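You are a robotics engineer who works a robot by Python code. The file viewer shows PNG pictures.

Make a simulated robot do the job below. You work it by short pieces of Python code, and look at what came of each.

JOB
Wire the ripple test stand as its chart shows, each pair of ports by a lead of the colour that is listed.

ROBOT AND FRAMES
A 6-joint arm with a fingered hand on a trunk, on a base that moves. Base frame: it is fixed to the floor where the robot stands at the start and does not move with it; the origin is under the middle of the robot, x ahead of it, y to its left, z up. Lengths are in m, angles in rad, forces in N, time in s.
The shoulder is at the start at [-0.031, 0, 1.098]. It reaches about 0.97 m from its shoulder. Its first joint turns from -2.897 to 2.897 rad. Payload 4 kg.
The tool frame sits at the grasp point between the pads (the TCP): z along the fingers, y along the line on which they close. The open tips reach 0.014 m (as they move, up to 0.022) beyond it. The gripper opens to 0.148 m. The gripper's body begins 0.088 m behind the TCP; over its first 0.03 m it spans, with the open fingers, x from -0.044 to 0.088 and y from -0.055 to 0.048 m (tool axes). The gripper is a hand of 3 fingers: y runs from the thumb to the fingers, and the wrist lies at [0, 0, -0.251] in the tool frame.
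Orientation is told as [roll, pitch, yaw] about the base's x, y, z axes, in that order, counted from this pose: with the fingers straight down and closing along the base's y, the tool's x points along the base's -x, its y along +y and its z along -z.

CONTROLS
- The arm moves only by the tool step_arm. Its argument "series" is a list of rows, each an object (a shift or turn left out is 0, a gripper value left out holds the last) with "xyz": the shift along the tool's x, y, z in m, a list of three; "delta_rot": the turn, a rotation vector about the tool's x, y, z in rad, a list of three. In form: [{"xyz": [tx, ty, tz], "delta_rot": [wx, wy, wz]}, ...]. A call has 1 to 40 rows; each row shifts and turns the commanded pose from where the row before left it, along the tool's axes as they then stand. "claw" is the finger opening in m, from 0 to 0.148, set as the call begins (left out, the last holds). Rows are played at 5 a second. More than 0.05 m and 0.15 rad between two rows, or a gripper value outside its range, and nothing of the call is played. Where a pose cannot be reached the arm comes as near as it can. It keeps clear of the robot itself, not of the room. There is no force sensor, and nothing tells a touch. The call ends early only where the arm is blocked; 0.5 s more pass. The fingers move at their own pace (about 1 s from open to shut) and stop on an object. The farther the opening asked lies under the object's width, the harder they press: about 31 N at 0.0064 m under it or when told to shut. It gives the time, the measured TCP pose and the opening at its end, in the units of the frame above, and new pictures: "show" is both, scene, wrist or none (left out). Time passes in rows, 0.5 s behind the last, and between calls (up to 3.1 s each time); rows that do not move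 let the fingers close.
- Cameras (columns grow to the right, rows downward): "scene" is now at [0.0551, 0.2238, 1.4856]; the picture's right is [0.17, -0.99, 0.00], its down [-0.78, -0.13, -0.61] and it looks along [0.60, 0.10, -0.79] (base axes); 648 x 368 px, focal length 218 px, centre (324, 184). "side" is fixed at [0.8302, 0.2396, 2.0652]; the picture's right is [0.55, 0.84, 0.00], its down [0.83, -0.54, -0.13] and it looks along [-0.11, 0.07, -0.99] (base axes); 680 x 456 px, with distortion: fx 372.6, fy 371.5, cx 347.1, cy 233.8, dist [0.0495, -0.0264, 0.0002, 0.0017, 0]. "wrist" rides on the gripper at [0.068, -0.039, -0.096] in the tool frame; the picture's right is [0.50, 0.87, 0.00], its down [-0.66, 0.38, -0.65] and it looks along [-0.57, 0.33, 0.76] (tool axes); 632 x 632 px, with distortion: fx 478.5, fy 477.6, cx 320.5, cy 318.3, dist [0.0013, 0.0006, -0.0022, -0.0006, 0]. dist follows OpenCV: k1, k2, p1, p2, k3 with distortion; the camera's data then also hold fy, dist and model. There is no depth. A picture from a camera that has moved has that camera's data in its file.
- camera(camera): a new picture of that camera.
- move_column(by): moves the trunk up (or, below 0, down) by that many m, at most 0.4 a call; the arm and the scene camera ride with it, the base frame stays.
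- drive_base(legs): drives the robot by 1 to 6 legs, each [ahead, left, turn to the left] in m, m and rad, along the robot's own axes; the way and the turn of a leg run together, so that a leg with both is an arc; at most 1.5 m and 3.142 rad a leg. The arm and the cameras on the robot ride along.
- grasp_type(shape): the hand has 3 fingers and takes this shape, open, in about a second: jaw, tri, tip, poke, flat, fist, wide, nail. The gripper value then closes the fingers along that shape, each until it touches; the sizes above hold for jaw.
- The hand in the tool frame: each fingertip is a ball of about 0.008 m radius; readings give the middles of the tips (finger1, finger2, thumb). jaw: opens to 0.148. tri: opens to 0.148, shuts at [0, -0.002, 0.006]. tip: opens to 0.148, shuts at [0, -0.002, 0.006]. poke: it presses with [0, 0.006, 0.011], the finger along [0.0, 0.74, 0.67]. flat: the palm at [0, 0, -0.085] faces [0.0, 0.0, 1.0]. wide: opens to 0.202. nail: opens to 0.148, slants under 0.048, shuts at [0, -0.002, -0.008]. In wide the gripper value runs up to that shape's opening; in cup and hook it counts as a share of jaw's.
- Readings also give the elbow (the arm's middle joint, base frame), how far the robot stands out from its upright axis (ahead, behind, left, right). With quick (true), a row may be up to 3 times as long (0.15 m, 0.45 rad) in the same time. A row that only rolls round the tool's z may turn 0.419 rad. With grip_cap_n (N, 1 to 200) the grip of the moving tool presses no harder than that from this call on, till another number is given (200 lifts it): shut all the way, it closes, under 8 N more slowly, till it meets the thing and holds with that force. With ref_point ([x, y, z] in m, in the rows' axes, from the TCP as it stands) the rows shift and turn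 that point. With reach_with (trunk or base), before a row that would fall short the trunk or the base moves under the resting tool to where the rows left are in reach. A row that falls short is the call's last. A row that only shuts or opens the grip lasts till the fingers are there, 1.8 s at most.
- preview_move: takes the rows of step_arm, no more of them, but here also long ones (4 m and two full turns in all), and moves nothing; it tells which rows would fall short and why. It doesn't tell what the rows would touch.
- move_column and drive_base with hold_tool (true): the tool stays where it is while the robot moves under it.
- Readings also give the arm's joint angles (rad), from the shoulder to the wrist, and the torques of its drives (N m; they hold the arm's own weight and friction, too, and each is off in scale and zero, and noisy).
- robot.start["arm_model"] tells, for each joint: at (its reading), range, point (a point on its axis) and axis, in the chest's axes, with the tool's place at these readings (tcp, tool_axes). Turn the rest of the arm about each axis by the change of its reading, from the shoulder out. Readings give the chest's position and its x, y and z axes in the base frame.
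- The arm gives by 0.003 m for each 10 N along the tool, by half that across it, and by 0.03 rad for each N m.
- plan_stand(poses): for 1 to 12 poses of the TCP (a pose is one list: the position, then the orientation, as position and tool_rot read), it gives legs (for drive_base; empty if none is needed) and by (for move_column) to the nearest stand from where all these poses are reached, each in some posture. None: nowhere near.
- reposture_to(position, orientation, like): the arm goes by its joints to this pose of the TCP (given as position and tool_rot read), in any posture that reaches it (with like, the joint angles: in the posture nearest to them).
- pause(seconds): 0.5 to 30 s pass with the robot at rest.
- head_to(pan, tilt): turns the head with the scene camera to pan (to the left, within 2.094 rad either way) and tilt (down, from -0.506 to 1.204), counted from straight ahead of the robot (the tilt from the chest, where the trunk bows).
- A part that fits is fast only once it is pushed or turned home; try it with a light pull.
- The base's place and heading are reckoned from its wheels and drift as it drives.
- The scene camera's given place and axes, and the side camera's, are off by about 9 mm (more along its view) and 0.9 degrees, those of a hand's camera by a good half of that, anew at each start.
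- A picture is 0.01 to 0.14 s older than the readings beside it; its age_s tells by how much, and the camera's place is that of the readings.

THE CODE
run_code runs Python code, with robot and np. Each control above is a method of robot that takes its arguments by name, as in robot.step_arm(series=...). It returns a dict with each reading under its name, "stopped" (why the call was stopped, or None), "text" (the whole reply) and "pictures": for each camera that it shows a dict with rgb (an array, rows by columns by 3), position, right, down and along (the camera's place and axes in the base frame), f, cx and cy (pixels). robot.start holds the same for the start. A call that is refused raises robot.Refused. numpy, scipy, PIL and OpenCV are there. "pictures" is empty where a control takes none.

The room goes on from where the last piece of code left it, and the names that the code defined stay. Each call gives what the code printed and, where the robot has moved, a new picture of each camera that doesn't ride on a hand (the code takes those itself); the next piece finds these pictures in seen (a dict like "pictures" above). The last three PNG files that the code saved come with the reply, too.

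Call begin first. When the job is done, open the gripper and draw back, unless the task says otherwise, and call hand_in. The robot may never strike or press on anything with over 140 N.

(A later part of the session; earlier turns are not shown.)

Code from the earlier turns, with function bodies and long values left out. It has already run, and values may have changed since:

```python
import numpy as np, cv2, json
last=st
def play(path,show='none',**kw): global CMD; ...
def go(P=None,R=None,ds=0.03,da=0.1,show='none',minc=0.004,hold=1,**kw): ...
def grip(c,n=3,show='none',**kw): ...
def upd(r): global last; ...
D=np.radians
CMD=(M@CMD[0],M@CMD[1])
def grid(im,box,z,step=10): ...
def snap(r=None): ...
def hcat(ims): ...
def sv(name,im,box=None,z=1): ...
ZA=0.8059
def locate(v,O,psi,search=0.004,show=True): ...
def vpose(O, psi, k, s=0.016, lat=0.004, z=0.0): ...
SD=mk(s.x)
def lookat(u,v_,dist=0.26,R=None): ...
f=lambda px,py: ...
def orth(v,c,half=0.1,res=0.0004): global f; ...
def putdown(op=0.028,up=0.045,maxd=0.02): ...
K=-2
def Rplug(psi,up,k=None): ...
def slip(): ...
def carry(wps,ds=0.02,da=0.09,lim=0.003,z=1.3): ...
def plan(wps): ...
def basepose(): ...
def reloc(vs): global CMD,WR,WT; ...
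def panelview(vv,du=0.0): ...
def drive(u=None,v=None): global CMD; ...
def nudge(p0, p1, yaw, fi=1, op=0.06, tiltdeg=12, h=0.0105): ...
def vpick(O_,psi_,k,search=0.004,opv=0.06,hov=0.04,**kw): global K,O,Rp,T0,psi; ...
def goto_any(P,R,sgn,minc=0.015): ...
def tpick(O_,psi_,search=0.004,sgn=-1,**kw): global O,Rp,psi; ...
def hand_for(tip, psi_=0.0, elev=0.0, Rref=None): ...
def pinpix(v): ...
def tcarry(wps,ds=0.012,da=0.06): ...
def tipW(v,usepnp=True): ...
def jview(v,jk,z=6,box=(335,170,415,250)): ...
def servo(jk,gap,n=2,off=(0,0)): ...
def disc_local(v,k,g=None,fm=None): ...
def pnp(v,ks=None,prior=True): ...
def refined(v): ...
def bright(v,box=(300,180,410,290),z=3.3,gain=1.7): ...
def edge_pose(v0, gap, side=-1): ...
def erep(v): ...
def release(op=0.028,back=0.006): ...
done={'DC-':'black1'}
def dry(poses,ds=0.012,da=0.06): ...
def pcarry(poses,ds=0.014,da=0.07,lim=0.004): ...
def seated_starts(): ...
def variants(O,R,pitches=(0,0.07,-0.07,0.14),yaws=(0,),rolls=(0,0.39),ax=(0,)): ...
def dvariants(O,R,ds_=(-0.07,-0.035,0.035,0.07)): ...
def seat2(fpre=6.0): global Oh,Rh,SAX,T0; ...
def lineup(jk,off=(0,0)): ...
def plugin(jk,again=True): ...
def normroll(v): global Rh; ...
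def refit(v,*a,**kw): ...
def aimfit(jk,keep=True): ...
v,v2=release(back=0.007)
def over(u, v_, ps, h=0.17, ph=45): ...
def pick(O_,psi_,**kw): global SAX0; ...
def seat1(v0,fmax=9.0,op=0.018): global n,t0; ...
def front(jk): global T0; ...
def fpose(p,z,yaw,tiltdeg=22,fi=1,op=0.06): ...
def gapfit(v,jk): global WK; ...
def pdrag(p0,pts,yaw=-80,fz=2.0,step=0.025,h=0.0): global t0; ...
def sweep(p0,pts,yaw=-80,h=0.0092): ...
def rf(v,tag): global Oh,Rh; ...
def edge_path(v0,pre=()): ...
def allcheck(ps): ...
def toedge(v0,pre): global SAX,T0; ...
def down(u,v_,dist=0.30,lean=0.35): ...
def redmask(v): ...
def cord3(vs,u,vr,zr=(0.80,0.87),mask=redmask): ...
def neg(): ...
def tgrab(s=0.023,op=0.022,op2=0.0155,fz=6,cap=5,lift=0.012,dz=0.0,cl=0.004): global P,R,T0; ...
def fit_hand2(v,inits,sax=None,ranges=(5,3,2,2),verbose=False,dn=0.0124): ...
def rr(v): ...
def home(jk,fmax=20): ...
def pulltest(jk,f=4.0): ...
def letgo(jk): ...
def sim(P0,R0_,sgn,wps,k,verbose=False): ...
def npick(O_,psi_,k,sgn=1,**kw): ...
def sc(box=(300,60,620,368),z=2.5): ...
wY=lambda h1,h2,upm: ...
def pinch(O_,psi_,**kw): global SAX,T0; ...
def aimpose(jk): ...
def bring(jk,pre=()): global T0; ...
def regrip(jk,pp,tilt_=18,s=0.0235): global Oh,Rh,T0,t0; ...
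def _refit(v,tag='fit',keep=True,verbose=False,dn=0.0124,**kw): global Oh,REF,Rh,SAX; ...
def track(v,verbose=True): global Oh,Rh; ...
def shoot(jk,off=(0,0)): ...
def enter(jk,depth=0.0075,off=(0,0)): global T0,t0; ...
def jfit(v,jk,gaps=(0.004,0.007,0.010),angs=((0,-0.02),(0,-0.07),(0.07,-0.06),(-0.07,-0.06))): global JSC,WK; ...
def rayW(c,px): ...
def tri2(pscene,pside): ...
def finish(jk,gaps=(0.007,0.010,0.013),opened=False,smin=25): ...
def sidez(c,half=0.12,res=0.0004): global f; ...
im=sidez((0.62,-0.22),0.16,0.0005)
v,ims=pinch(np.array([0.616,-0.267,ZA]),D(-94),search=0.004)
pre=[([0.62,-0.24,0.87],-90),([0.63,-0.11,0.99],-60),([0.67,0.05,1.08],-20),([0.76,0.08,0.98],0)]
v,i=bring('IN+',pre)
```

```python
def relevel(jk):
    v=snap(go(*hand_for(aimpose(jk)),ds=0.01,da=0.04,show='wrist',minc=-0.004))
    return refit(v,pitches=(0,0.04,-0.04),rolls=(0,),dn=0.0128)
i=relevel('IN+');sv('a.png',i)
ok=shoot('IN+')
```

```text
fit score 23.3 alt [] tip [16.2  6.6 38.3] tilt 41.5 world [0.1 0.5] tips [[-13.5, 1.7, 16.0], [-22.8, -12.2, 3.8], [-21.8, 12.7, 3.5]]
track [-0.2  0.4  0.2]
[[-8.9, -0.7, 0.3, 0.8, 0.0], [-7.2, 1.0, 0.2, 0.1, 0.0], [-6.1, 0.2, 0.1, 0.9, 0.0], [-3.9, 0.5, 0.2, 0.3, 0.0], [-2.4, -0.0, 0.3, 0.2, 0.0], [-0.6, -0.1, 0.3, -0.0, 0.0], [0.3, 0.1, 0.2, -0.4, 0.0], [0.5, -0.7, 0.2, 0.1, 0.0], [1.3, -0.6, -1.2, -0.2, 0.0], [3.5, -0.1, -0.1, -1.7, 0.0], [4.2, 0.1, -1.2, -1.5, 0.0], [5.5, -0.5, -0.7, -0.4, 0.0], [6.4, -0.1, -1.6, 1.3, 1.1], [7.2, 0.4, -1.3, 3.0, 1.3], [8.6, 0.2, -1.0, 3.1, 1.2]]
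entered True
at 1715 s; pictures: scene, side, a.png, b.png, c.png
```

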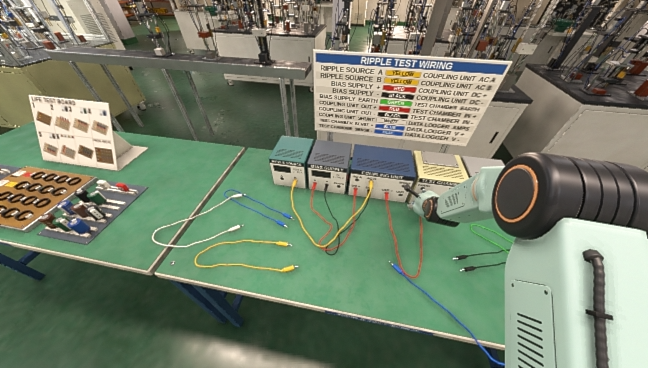

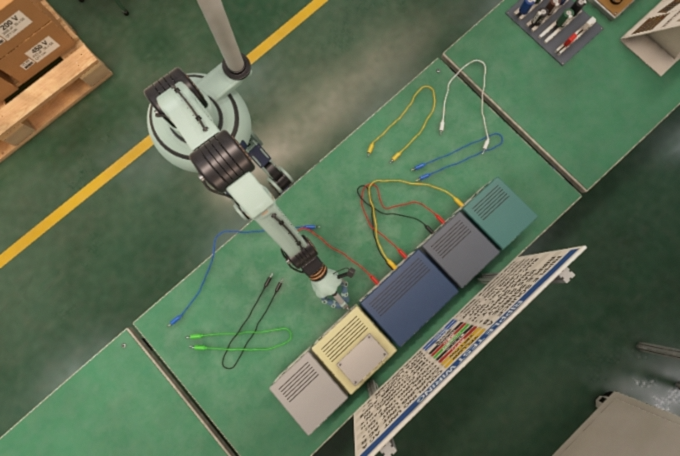

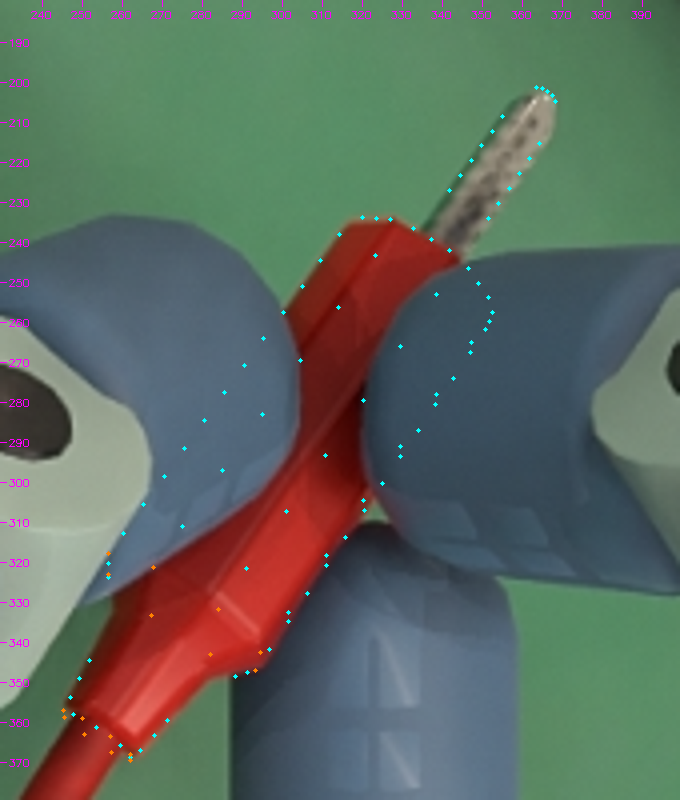

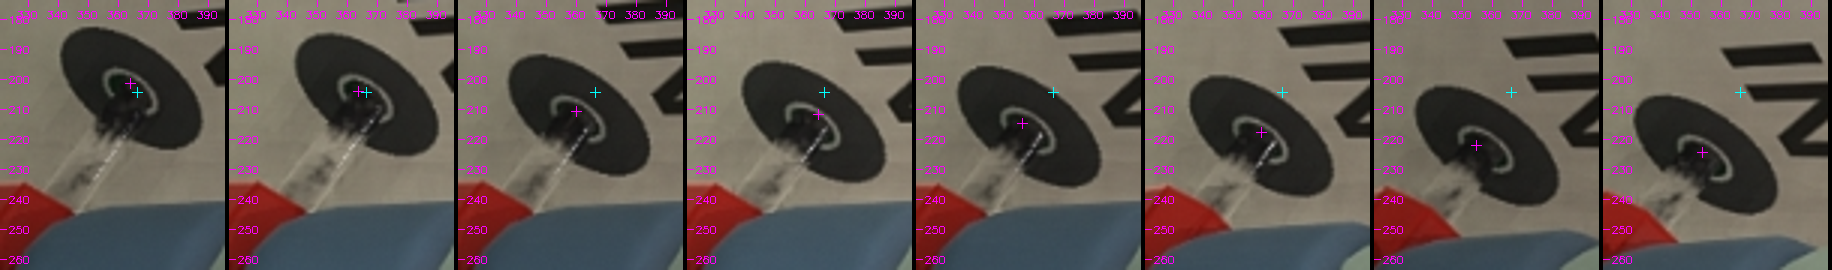

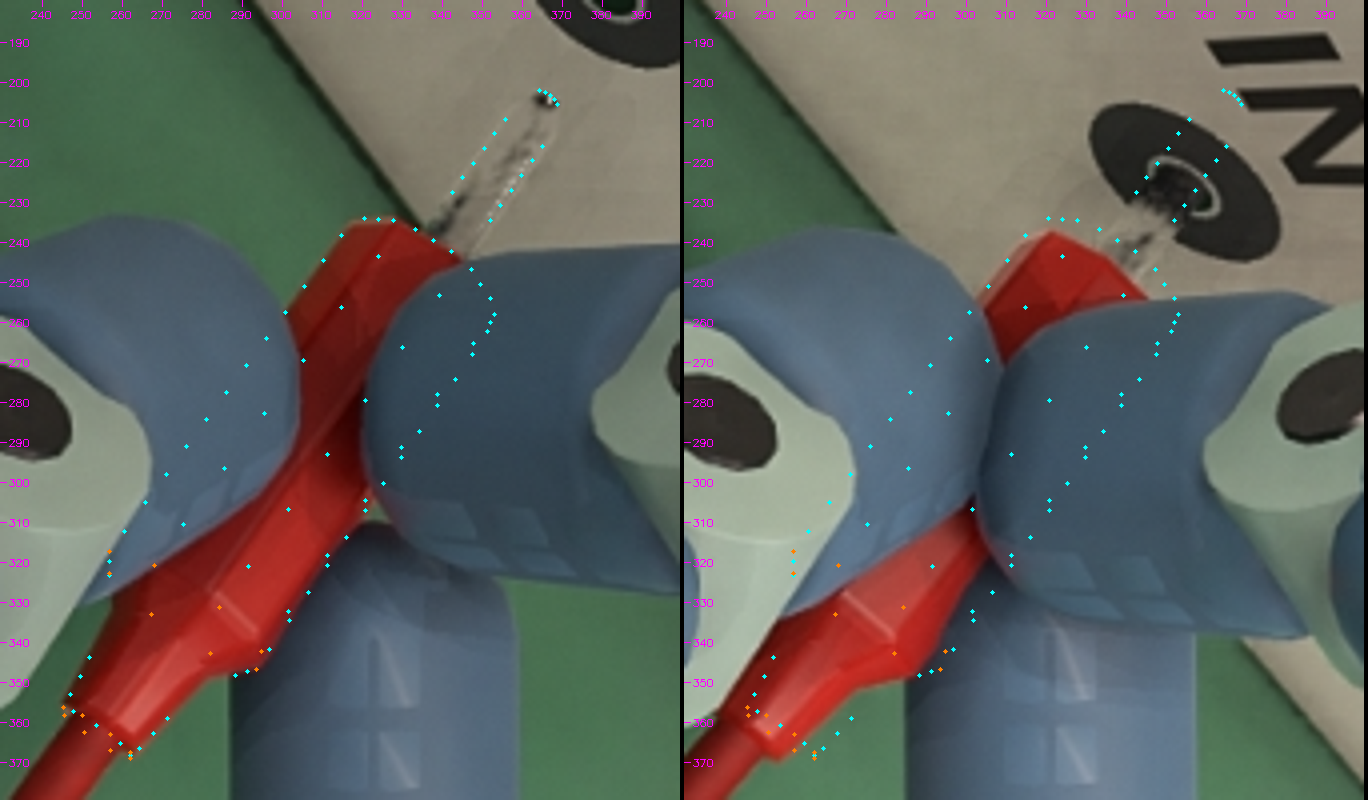

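```python
x=finish('IN+')
```

```text
IN+ gap mm 10.4 lat [-0.2  0. ] yaw,pitch [-0.5 -4.4] score 35.4
regrip err [0.  0.1 0.5] r [13.8 10.5 11.5] F [1.6 0.3 0.1]
[(9.2, 2.1, -0.2), (10.7, 3.0, 0.5), (12.6, 2.9, 0.6), (13.8, 5.6, 1.2), (15.0, 6.9, 0.7), (16.0, 8.1, 0.5), (18.8, 11.5, 2.0), (20.5, 9.2, -0.0), (20.7, 15.5, 1.4), (21.3, 19.7, 2.6), (22.1, 20.9, 1.0)] lat [-0.5  1.2] [-20.9  -0.4   1. ] slip 2.7
pull [ 8.4 -0.7 -0.6] depth 19.7
re-press [-3.  -1.   0.6]
IN+ gap mm -0.9 lat [-0.1 -0.2] yaw,pitch [ 0.8 -1.2] score 40.8
at 1737 s; pictures: scene, side, a.png
```

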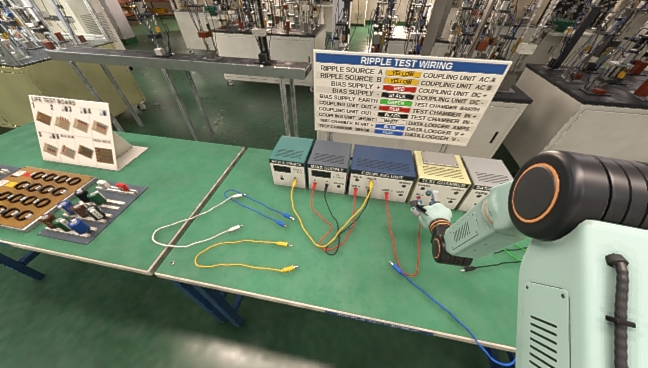

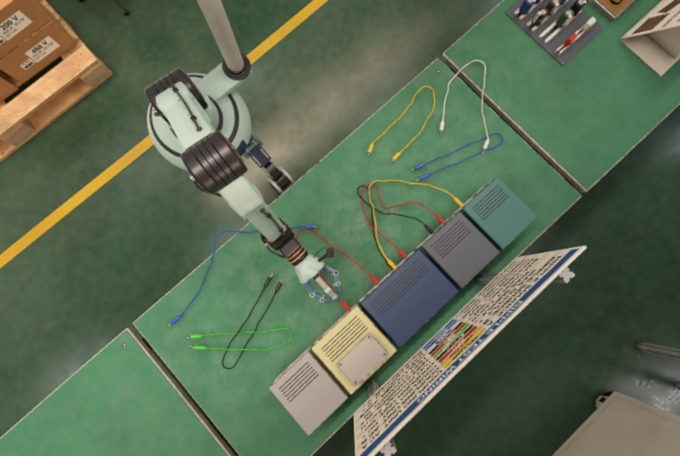

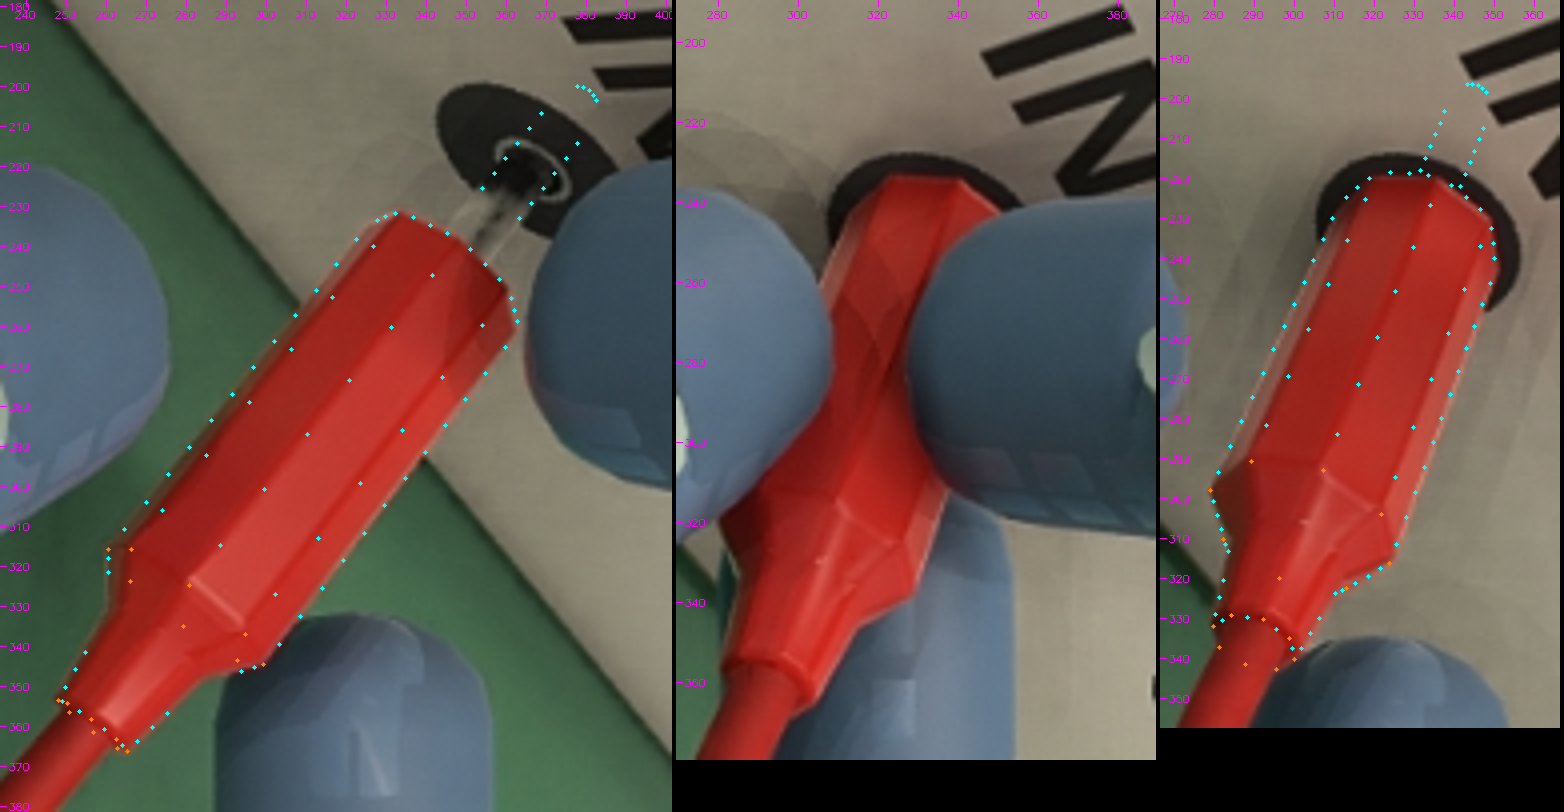

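```python
done['IN+']='red2'
go([0.72,0.0,1.02]);grip(0.14,n=2,grip_cap_n=200)
v=down(0.73,-0.29,0.33)
v2=down(0.80,-0.20,0.33)
im=orth([v,v2],(0.74,-0.24),0.2,0.0004)
sv('a.png',im)
```

```text
Traceback (most recent call last):
  File "code206", line 4, in <module>
    v2=down(0.80,-0.20,0.33)
  File "code135", line 5, in down
    return snap(goj(P,R,show='wrist',minc=0.012))
                ~~~^^^^^^^^^^^^^^^^^^^^^^^^^^^^^
RuntimeError: no ik
at 1747 s; pictures: scene, side
```

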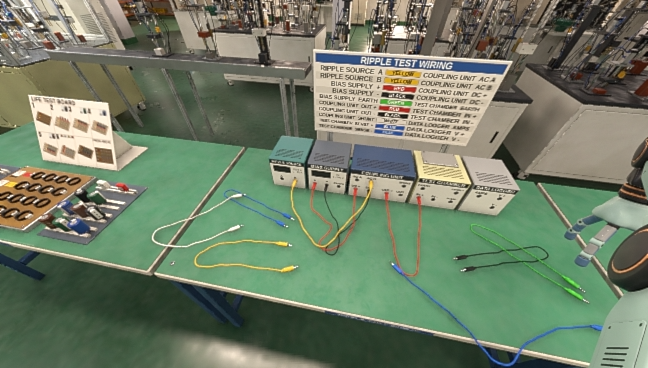

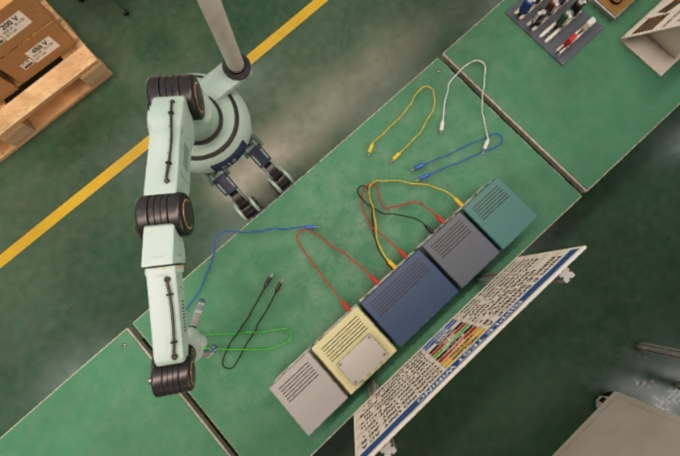

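```python
im=orth(v,(0.73,-0.28),0.17,0.0003)
sv('a.png',hcat([v['rgb'],im]))
```

```text
at 1747 s; pictures: a.png
```

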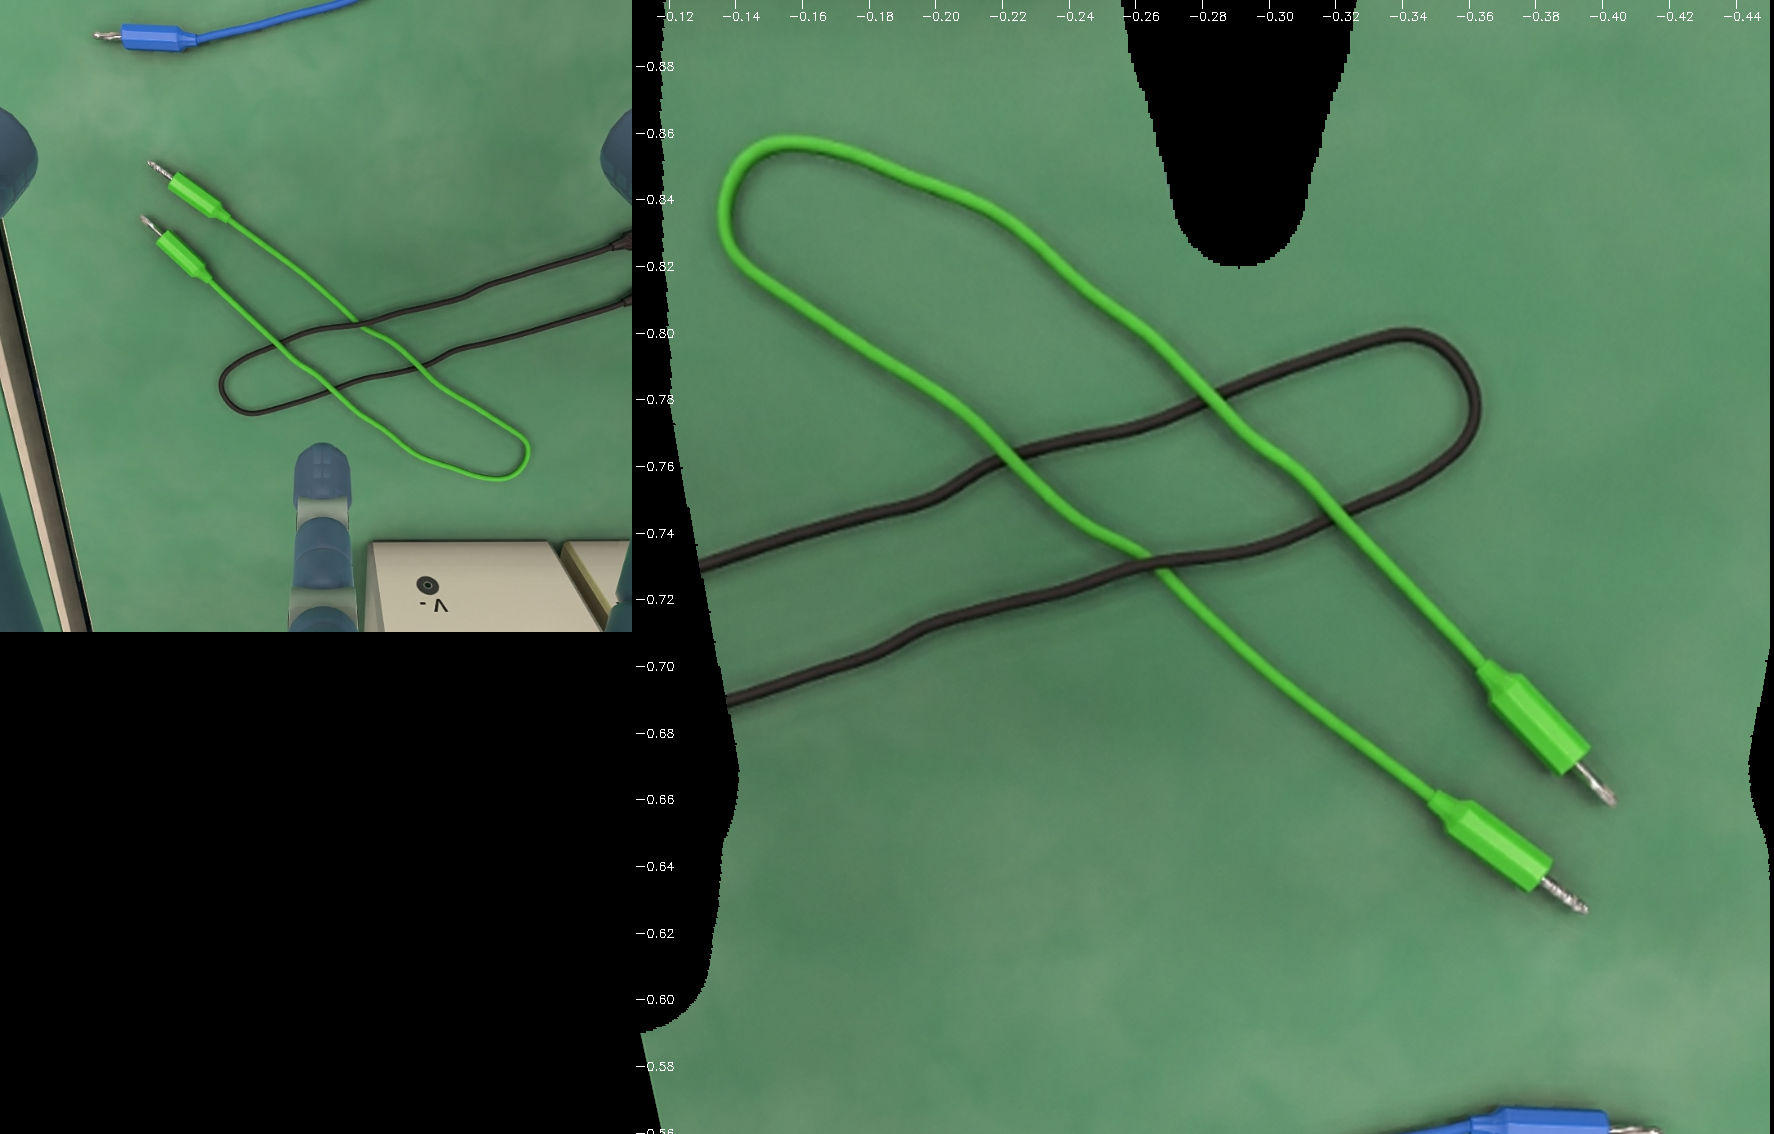

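```python
Og,psg,Rp_=locate(v,[0.672,-0.392,ZA],D(-135),search=0.003)
ex_=[((0.70,-0.36,0.89),-130,10),((0.74,-0.27,0.99),-105,30),((0.77,-0.13,1.07),-70,45),((0.78,0.0,1.09),-35,48),((0.78,0.12,1.09),-10,48),((0.77,0.24,1.10),0,48),((0.72,0.24,1.25),0,52),((0.68,0.20,1.40),0,55),((0.62,0.16,1.535),0,55)]
dn_=[((0.595,0.13,1.50),0,55),((0.595,0.13,1.465),0,55),((0.595,0.22,1.39),10,55),((0.595,0.34,1.27),15,52),((0.595,0.42,1.17),15,48),((0.61,0.41,1.07),-25,38),((0.605,0.32,0.96),-60,25),((0.595,0.24,0.88),-80,10),((0.595,0.215,0.825),-85,0)]
for k in (-1,0):
    P0,R0_=vpose(Og,psg,k,z=0.02)
    print(k,sim(P0,R0_,1,ex_,k),sim(P0,R0_,1,ex_+dn_,k))
```

```text
plug [ 0.672  -0.3918  0.8058] psi -136.5 roll 23.0 n 56 cost 29
-1 {'m': 0.56, 'sing': 0.24, 'head': 0.2, 'dq': 0.12, 'cl': 0.107} {'m': 0.48, 'sing': 0.24, 'head': 0.14, 'dq': 0.13, 'cl': 0.107}
0 {'m': 0.56, 'sing': 0.24, 'head': 0.2, 'dq': 0.12, 'cl': 0.145} {'m': 0.48, 'sing': 0.24, 'head': 0.14, 'dq': 0.13, 'cl': 0.145}
at 1747 s; pictures: none, as the robot has not moved
```

```python
ims=npick(Og,psg,-1)
sv('a.png',hcat(ims));print(rr(snap()),last['opening'])
assert 0.013<last['opening']<0.02
ims=carry(ex_[:3],ds=0.016,da=0.07);s1=sc((380,120,648,368),2.3)
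if slip()<0.003: ims+=carry(ex_[3:4],ds=0.012,da=0.07)
s2=sc((380,120,648,368),2.3)
sv('b.png',hcat([s1,s2]))
```

```text
plug [ 0.6714 -0.3916  0.8061] psi -136.2 roll 1.0 n 54 cost 9
down op 0.0255 err [ 0.2  1.4 -0.5] tq [2.14, -23.07, 0.85, -5.7, -0.01, -0.02, -0.14] [[-16.4, 16.0, 1.8], [1.2, -14.5, 1.4], [-34.7, -15.9, 2.1]]
shut op 0.0174 err [-0.   1.3 -1.9] tq [2.39, -24.87, 0.66, -6.34, 0.06, 0.15, -0.09] [[-16.9, 11.0, 2.9], [-5.0, -13.3, 1.4], [-29.1, -12.9, 2.4]]
up op 0.0172 err [ 0.1 -0.2 18. ] tq [2.94, -25.83, 1.18, -7.32, -0.13, 0.05, -0.11] [[-15.5, 10.7, 21.3], [-4.0, -12.2, 21.2], [-28.1, -11.8, 22.3]]
[14.5 13.8 15.4] 0.0172
[ 0.7  -0.36  0.89] slip 0.0 op 0.0172 q [ 0.66  1.06  0.68 -0.08  1.29  1.1 ]
[ 0.74 -0.27  0.99] slip 0.0 op 0.0172 q [ 0.4   0.75  1.06 -0.5   1.15  1.1 ]
[ 0.77 -0.13  1.07] slip 0.0 op 0.0172 q [ 0.12  0.39  1.58 -0.95  0.85  1.17]
[0.78 0.   1.09] slip 0.0 op 0.0172 q [-0.02  0.18  1.9  -1.24  0.48  1.12]
at 1779 s; pictures: scene, side, a.png, b.png
```

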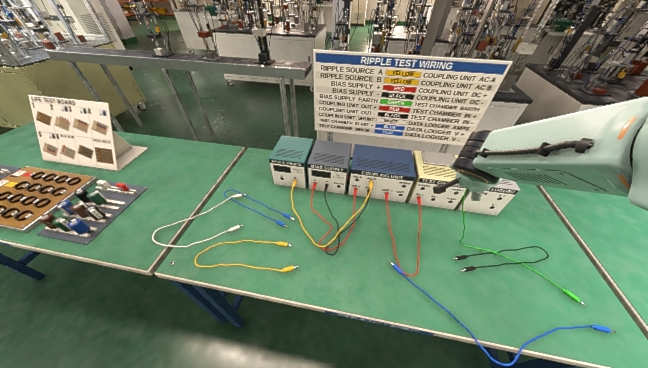

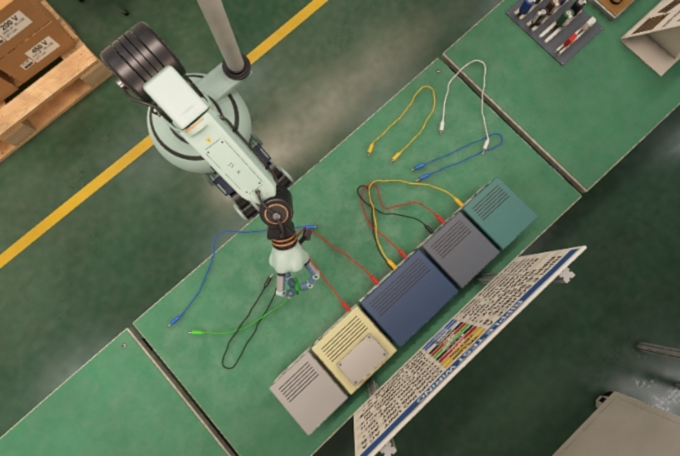

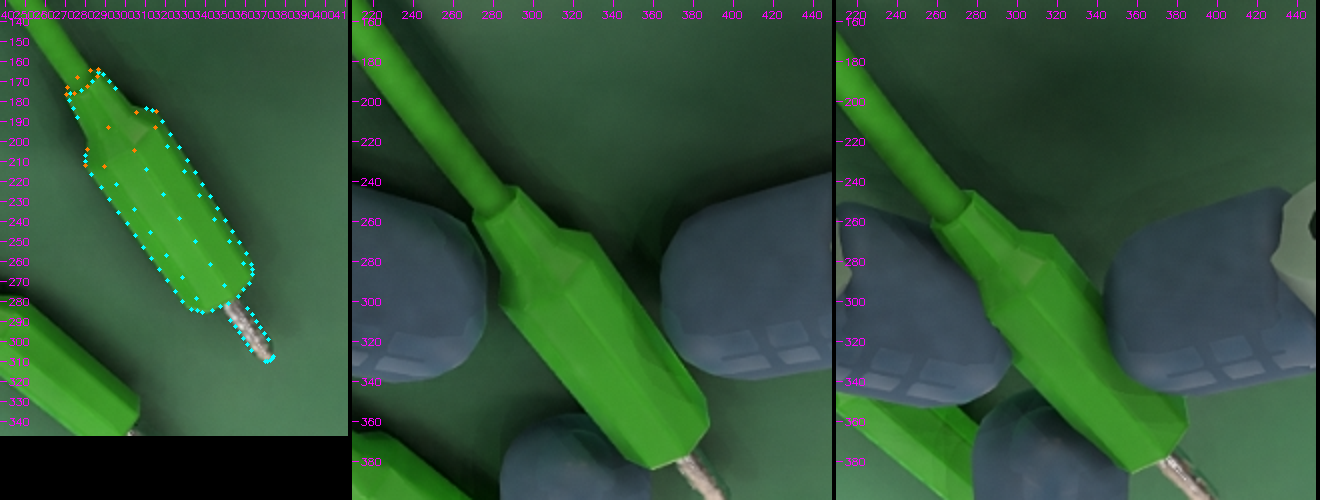

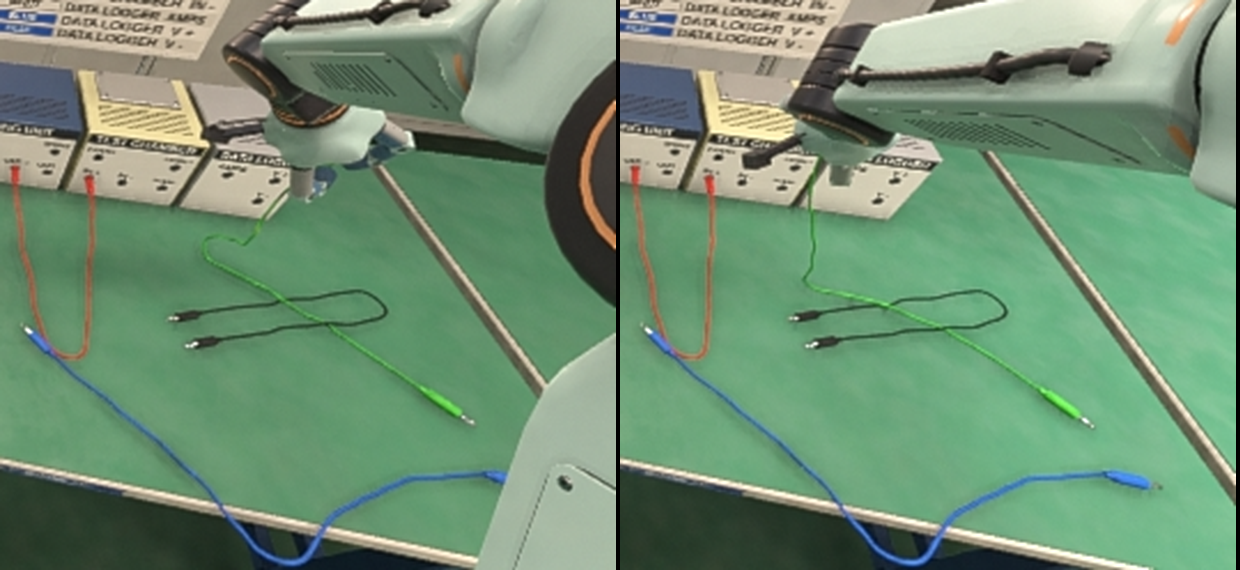

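```python
S=[]
for w in [((0.80,0.08,1.07),-20,45),((0.81,0.16,1.06),-10,45),((0.81,0.24,1.06),0,45)]:
    carry([w],ds=0.010,da=0.06);S.append(sc((400,160,620,340),2.6))
    if slip()>0.003: break
sv('b.png',hcat(S))
```

```text
[0.8  0.08 1.07] slip 0.0 op 0.0172 q [-0.09  0.21  1.89 -1.14  0.35  0.89]
[0.81 0.16 1.06] slip 1.0 op 0.0172 q [-0.21  0.25  1.86 -1.16  0.31  0.87]
[0.81 0.24 1.06] slip 1.0 op 0.0172 q [-0.31  0.27  1.83 -1.12  0.28  0.76]
at 1786 s; pictures: scene, side, b.png
```

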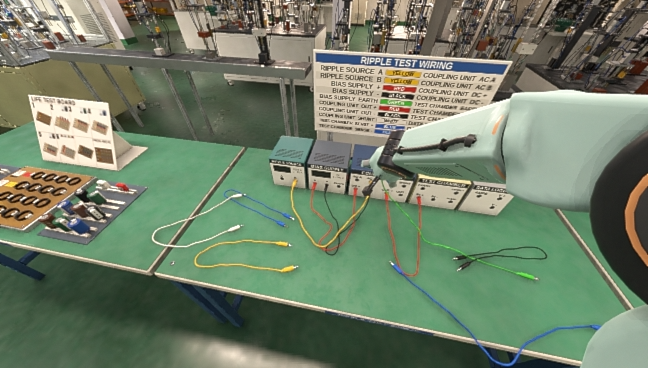

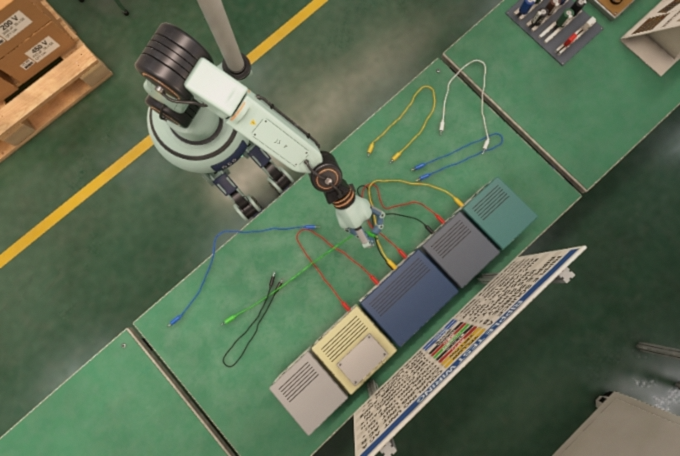

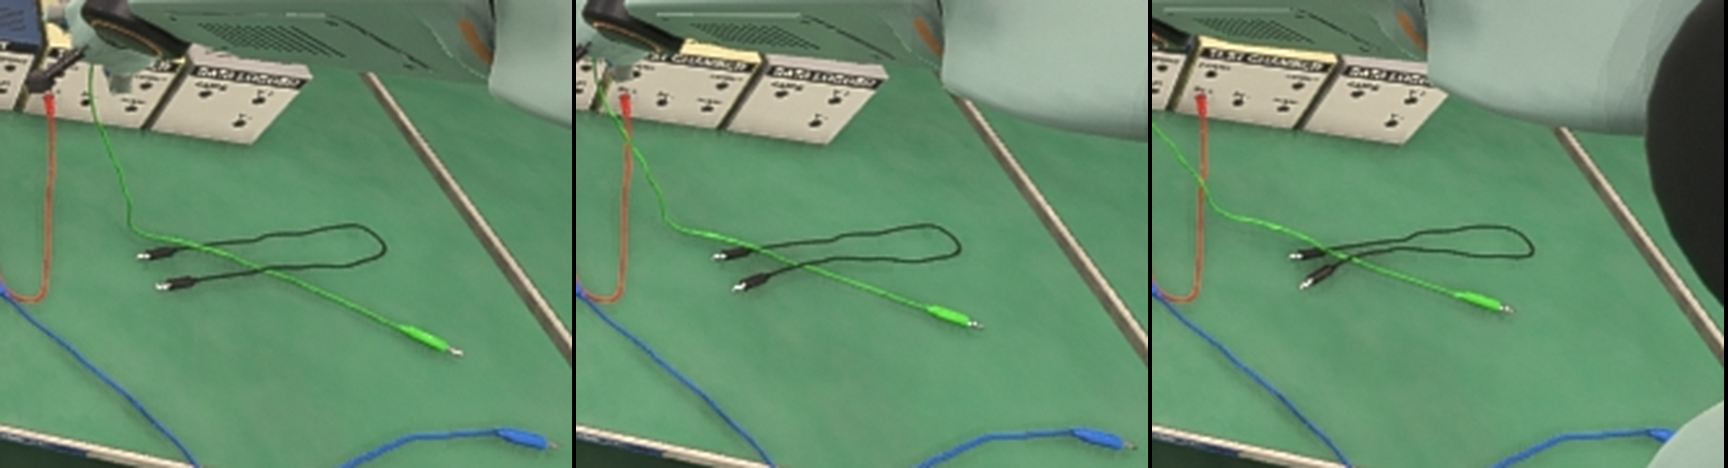

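```python
ws=[((0.78,0.31,1.06),5,42),((0.75,0.38,1.05),10,38),((0.73,0.45,1.05),10,35)]
r_=sim(CMD[0],CMD[1],1,ws,K);print(r_);assert r_['m']>0.1 and r_['head']>0.16
S=[]
for w in ws:
    carry([w],ds=0.009,da=0.06);S.append(sc((390,190,570,320),3.2))
    if slip()>0.003: break
sv('b.png',hcat(S))
```

```text
{'m': 0.72, 'sing': 0.29, 'head': 0.18, 'dq': 0.06, 'cl': 0.148}
[0.78 0.31 1.06] slip 1.0 op 0.0172 q [-0.44  0.26  1.83 -0.95  0.34  0.61]
[0.75 0.38 1.05] slip 1.9 op 0.0171 q [-0.57  0.3   1.78 -0.82  0.42  0.51]
[0.73 0.45 1.05] slip 1.9 op 0.0171 q [-0.7   0.38  1.64 -0.73  0.57  0.5 ]
at 1794 s; pictures: scene, side, b.png
```

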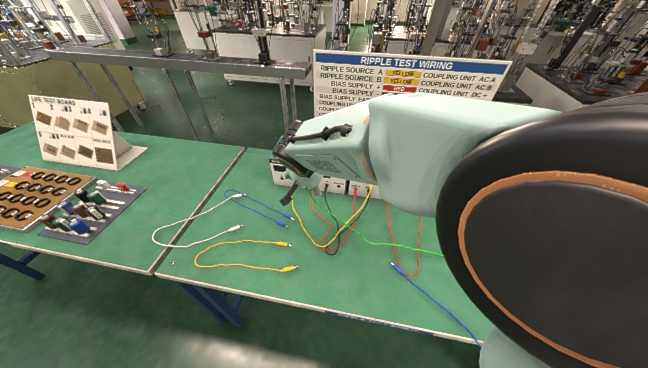

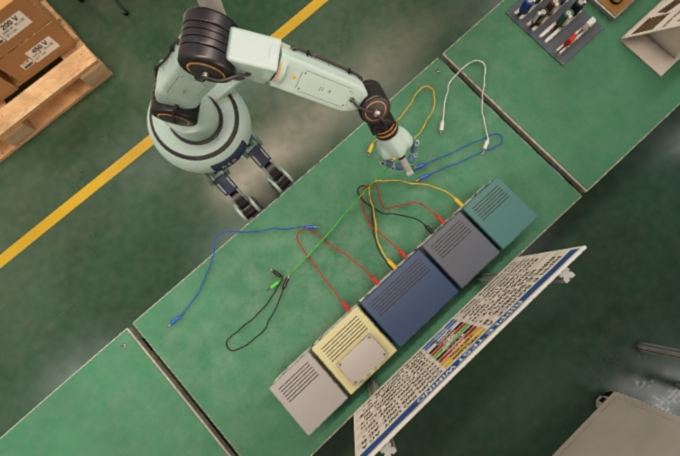

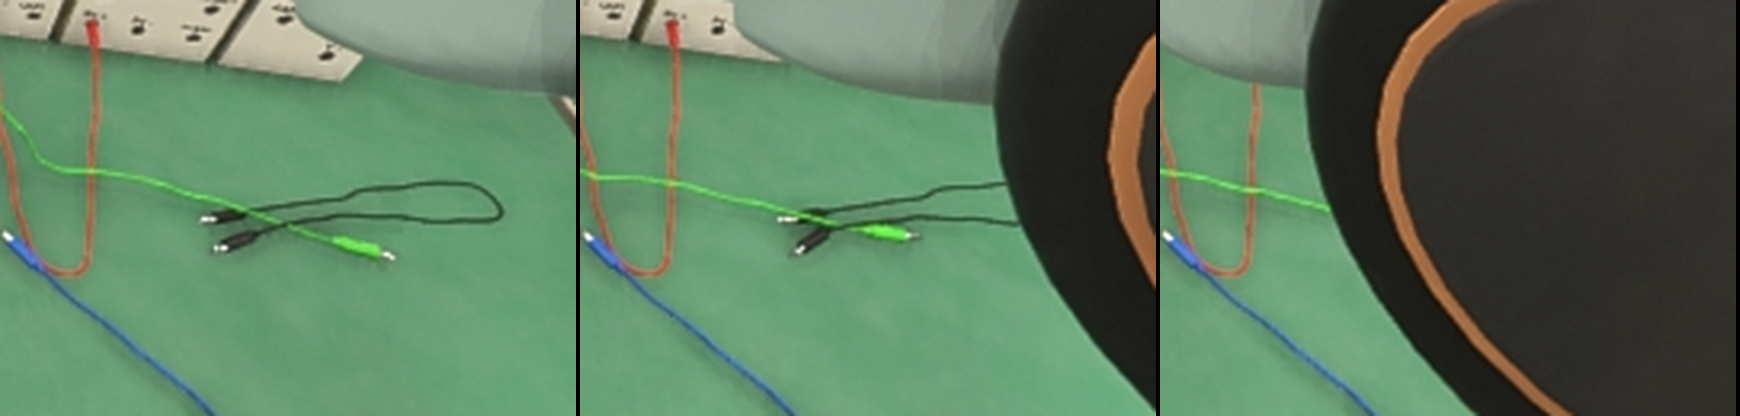

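```python
im=sidez((0.70,-0.05),0.13,0.0004)
v=snap()
sv('a.png',hcat([im,v['rgb']]))
```

```text
at 1795 s; pictures: a.png
```

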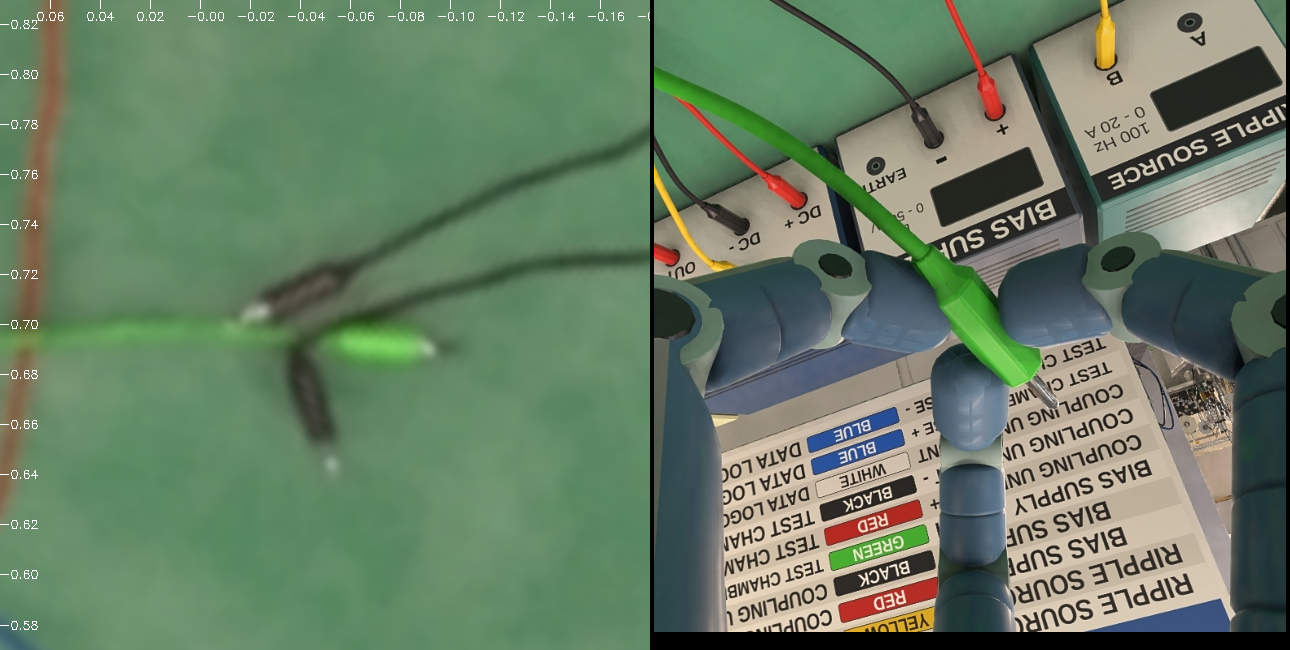

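```python
ws=[((0.72,0.33,1.22),5,48),((0.71,0.20,1.34),0,55),((0.71,0.15,1.41),0,55),((0.71,0.12,1.46),0,55)]
r_=sim(CMD[0],CMD[1],1,ws,K);print(r_);assert r_['m']>0.1 and r_['head']>0.15
S=[]
for w in ws:
    carry([w],ds=0.011 if w[0][2]<1.35 else 0.007,da=0.06);S.append(sc((390,190,570,320),2.6))
    if slip()>0.003: break
sv('b.png',hcat(S))
```

```text
{'m': 0.75, 'sing': 0.57, 'head': 0.17, 'dq': 0.13, 'cl': 0.209}
[0.72 0.33 1.22] slip 1.9 op 0.0171 q [-0.6  -0.02  1.8  -0.8   0.6   0.46]
[0.71 0.2  1.34] slip 1.9 op 0.0171 q [-0.35 -0.26  1.76 -0.56  0.62  0.1 ]
[0.71 0.15 1.41] slip 1.9 op 0.0171 q [-0.18 -0.26  1.56 -0.23  0.75 -0.27]
[0.71 0.12 1.46] slip 1.9 op 0.0171 q [-0.07 -0.23  1.37 -0.08  0.89 -0.45]
at 1809 s; pictures: scene, side, b.png
```

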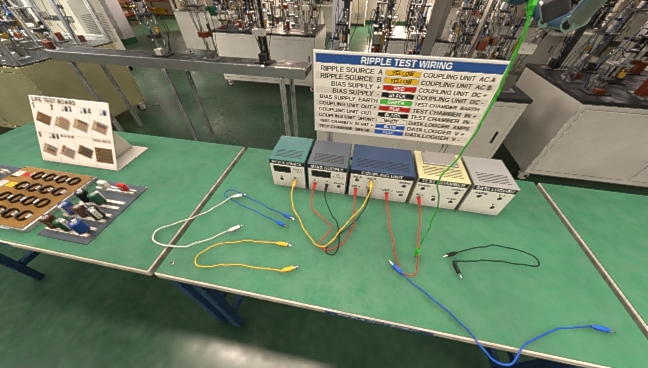

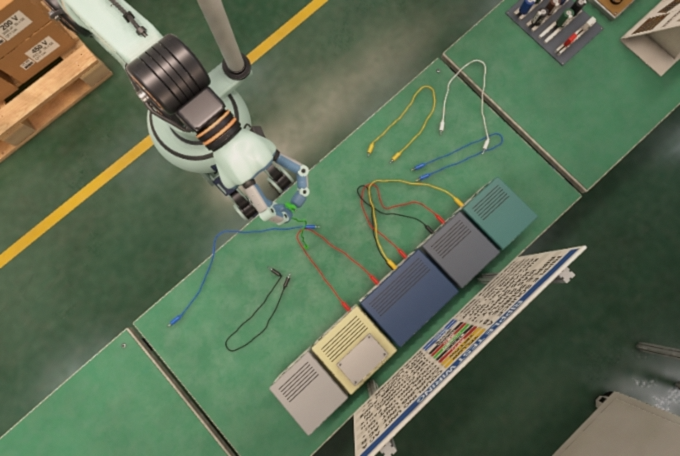

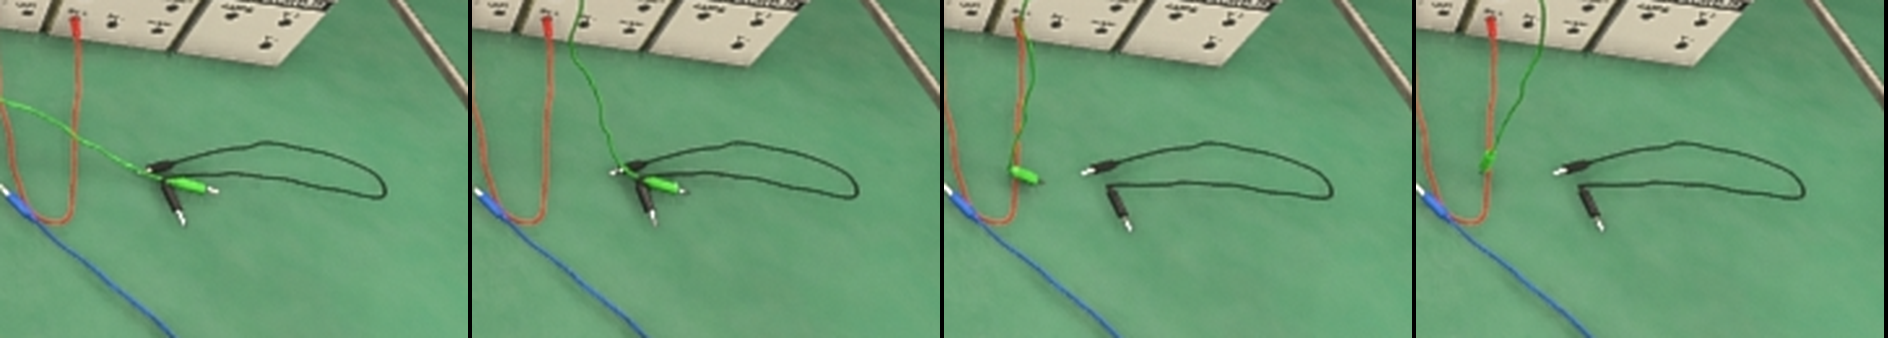

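```python
ims=carry([((0.70,0.11,1.53),0,55),((0.61,0.0,1.535),0,55)],ds=0.012,da=0.06)
assert slip()<0.003
drive(v=0.25);HEAD=np.array([basepose()[0]+0.06,basepose()[1]+0.23,1.50])
upd(robot.pause(seconds=2));print(CMD[0],slip())
sv('a.png',hcat(ims+[grid(snap()['rgb'],(170,230,470,430),1.3,50)]))
```

```text
[0.7  0.11 1.53] slip 1.9 op 0.0171 q [-0.04 -0.15  1.06 -0.03  1.12 -0.5 ]
[0.61 0.   1.54] slip 1.9 op 0.0171 q [ 0.63 -0.3   1.21  0.59  1.28 -1.04]
base [ 0.201  0.25  -0.001]
[0.6115 0.1531 1.5371] 0.0019000000000000006
at 1821 s; pictures: scene, side, a.png
```

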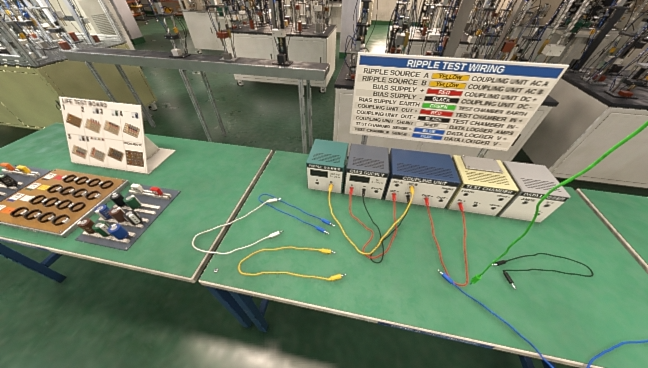

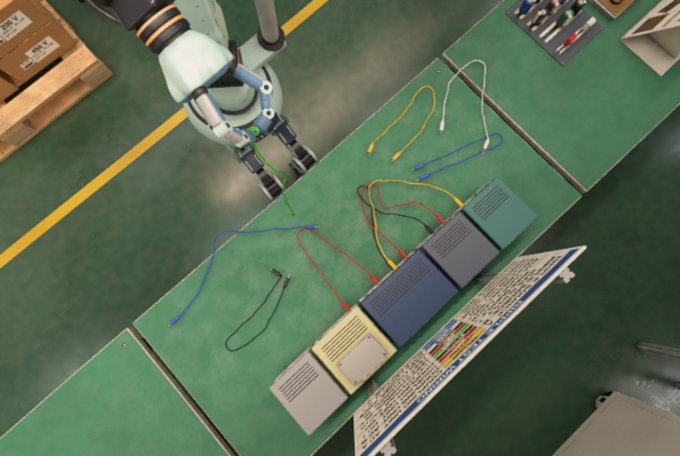

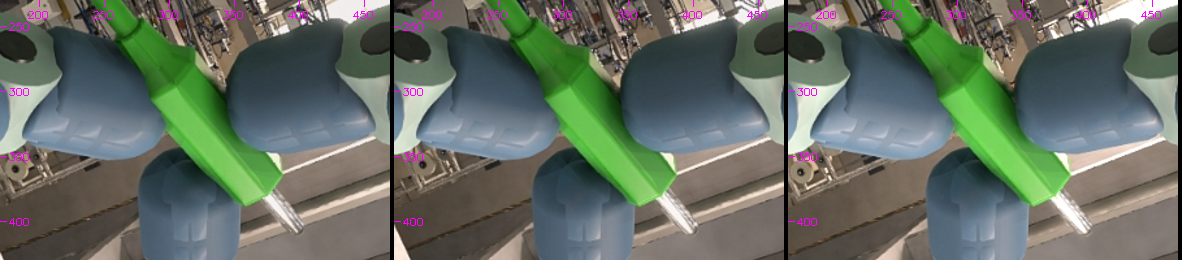

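```python
h_=tri2((475,281),(292,212));off=h_-CMD[0];print(h_,off)
uu=0.528-off[0];v0=0.125-off[1]
dn_=[((uu,v0,1.50),0,55),((uu,v0,1.465),0,55),((uu+0.005,v0+0.085,1.39),10,55),((0.585,0.35,1.27),15,52),((0.585,0.425,1.17),15,48),((0.605,0.41,1.07),-25,38),((0.605,0.32,0.96),-60,25),((0.595,0.24,0.88),-80,10),((0.595,0.215,0.825),-85,0)]
r_=sim(CMD[0],CMD[1],1,dn_,K);print(r_);assert r_['m']>0.08 and r_['head']>0.15
ims=carry(dn_[:3],ds=0.011);s1=sc((280,160,560,368),2.5)
ims+=carry(dn_[3:5],ds=0.014);s2=sc((280,160,560,368),2.5)
sv('b.png',hcat([s1,s2]))
```

```text
[0.567  0.1282 0.8923] [-0.0445 -0.0249 -0.6448]
{'m': 0.23, 'sing': 0.37, 'head': 0.18, 'dq': 0.27, 'cl': 0.267}
[0.57 0.15 1.5 ] slip 1.9 op 0.0171 q [ 0.77 -0.44  1.46  0.72  1.25 -1.2 ]
[0.57 0.15 1.46] slip 1.9 op 0.0171 q [ 0.74 -0.48  1.61  0.72  1.15 -1.25]
[0.58 0.23 1.39] slip 1.9 op 0.0171 q [ 0.39 -0.6   1.9   0.64  0.92 -1.25]
[0.58 0.35 1.27] slip 1.9 op 0.0171 q [-0.27 -0.58  2.2  -0.06  0.46 -0.5 ]
[0.58 0.42 1.17] slip 1.9 op 0.0171 q [-0.57 -0.4   2.34 -0.88  0.37  0.46]
at 1834 s; pictures: scene, side, b.png
```

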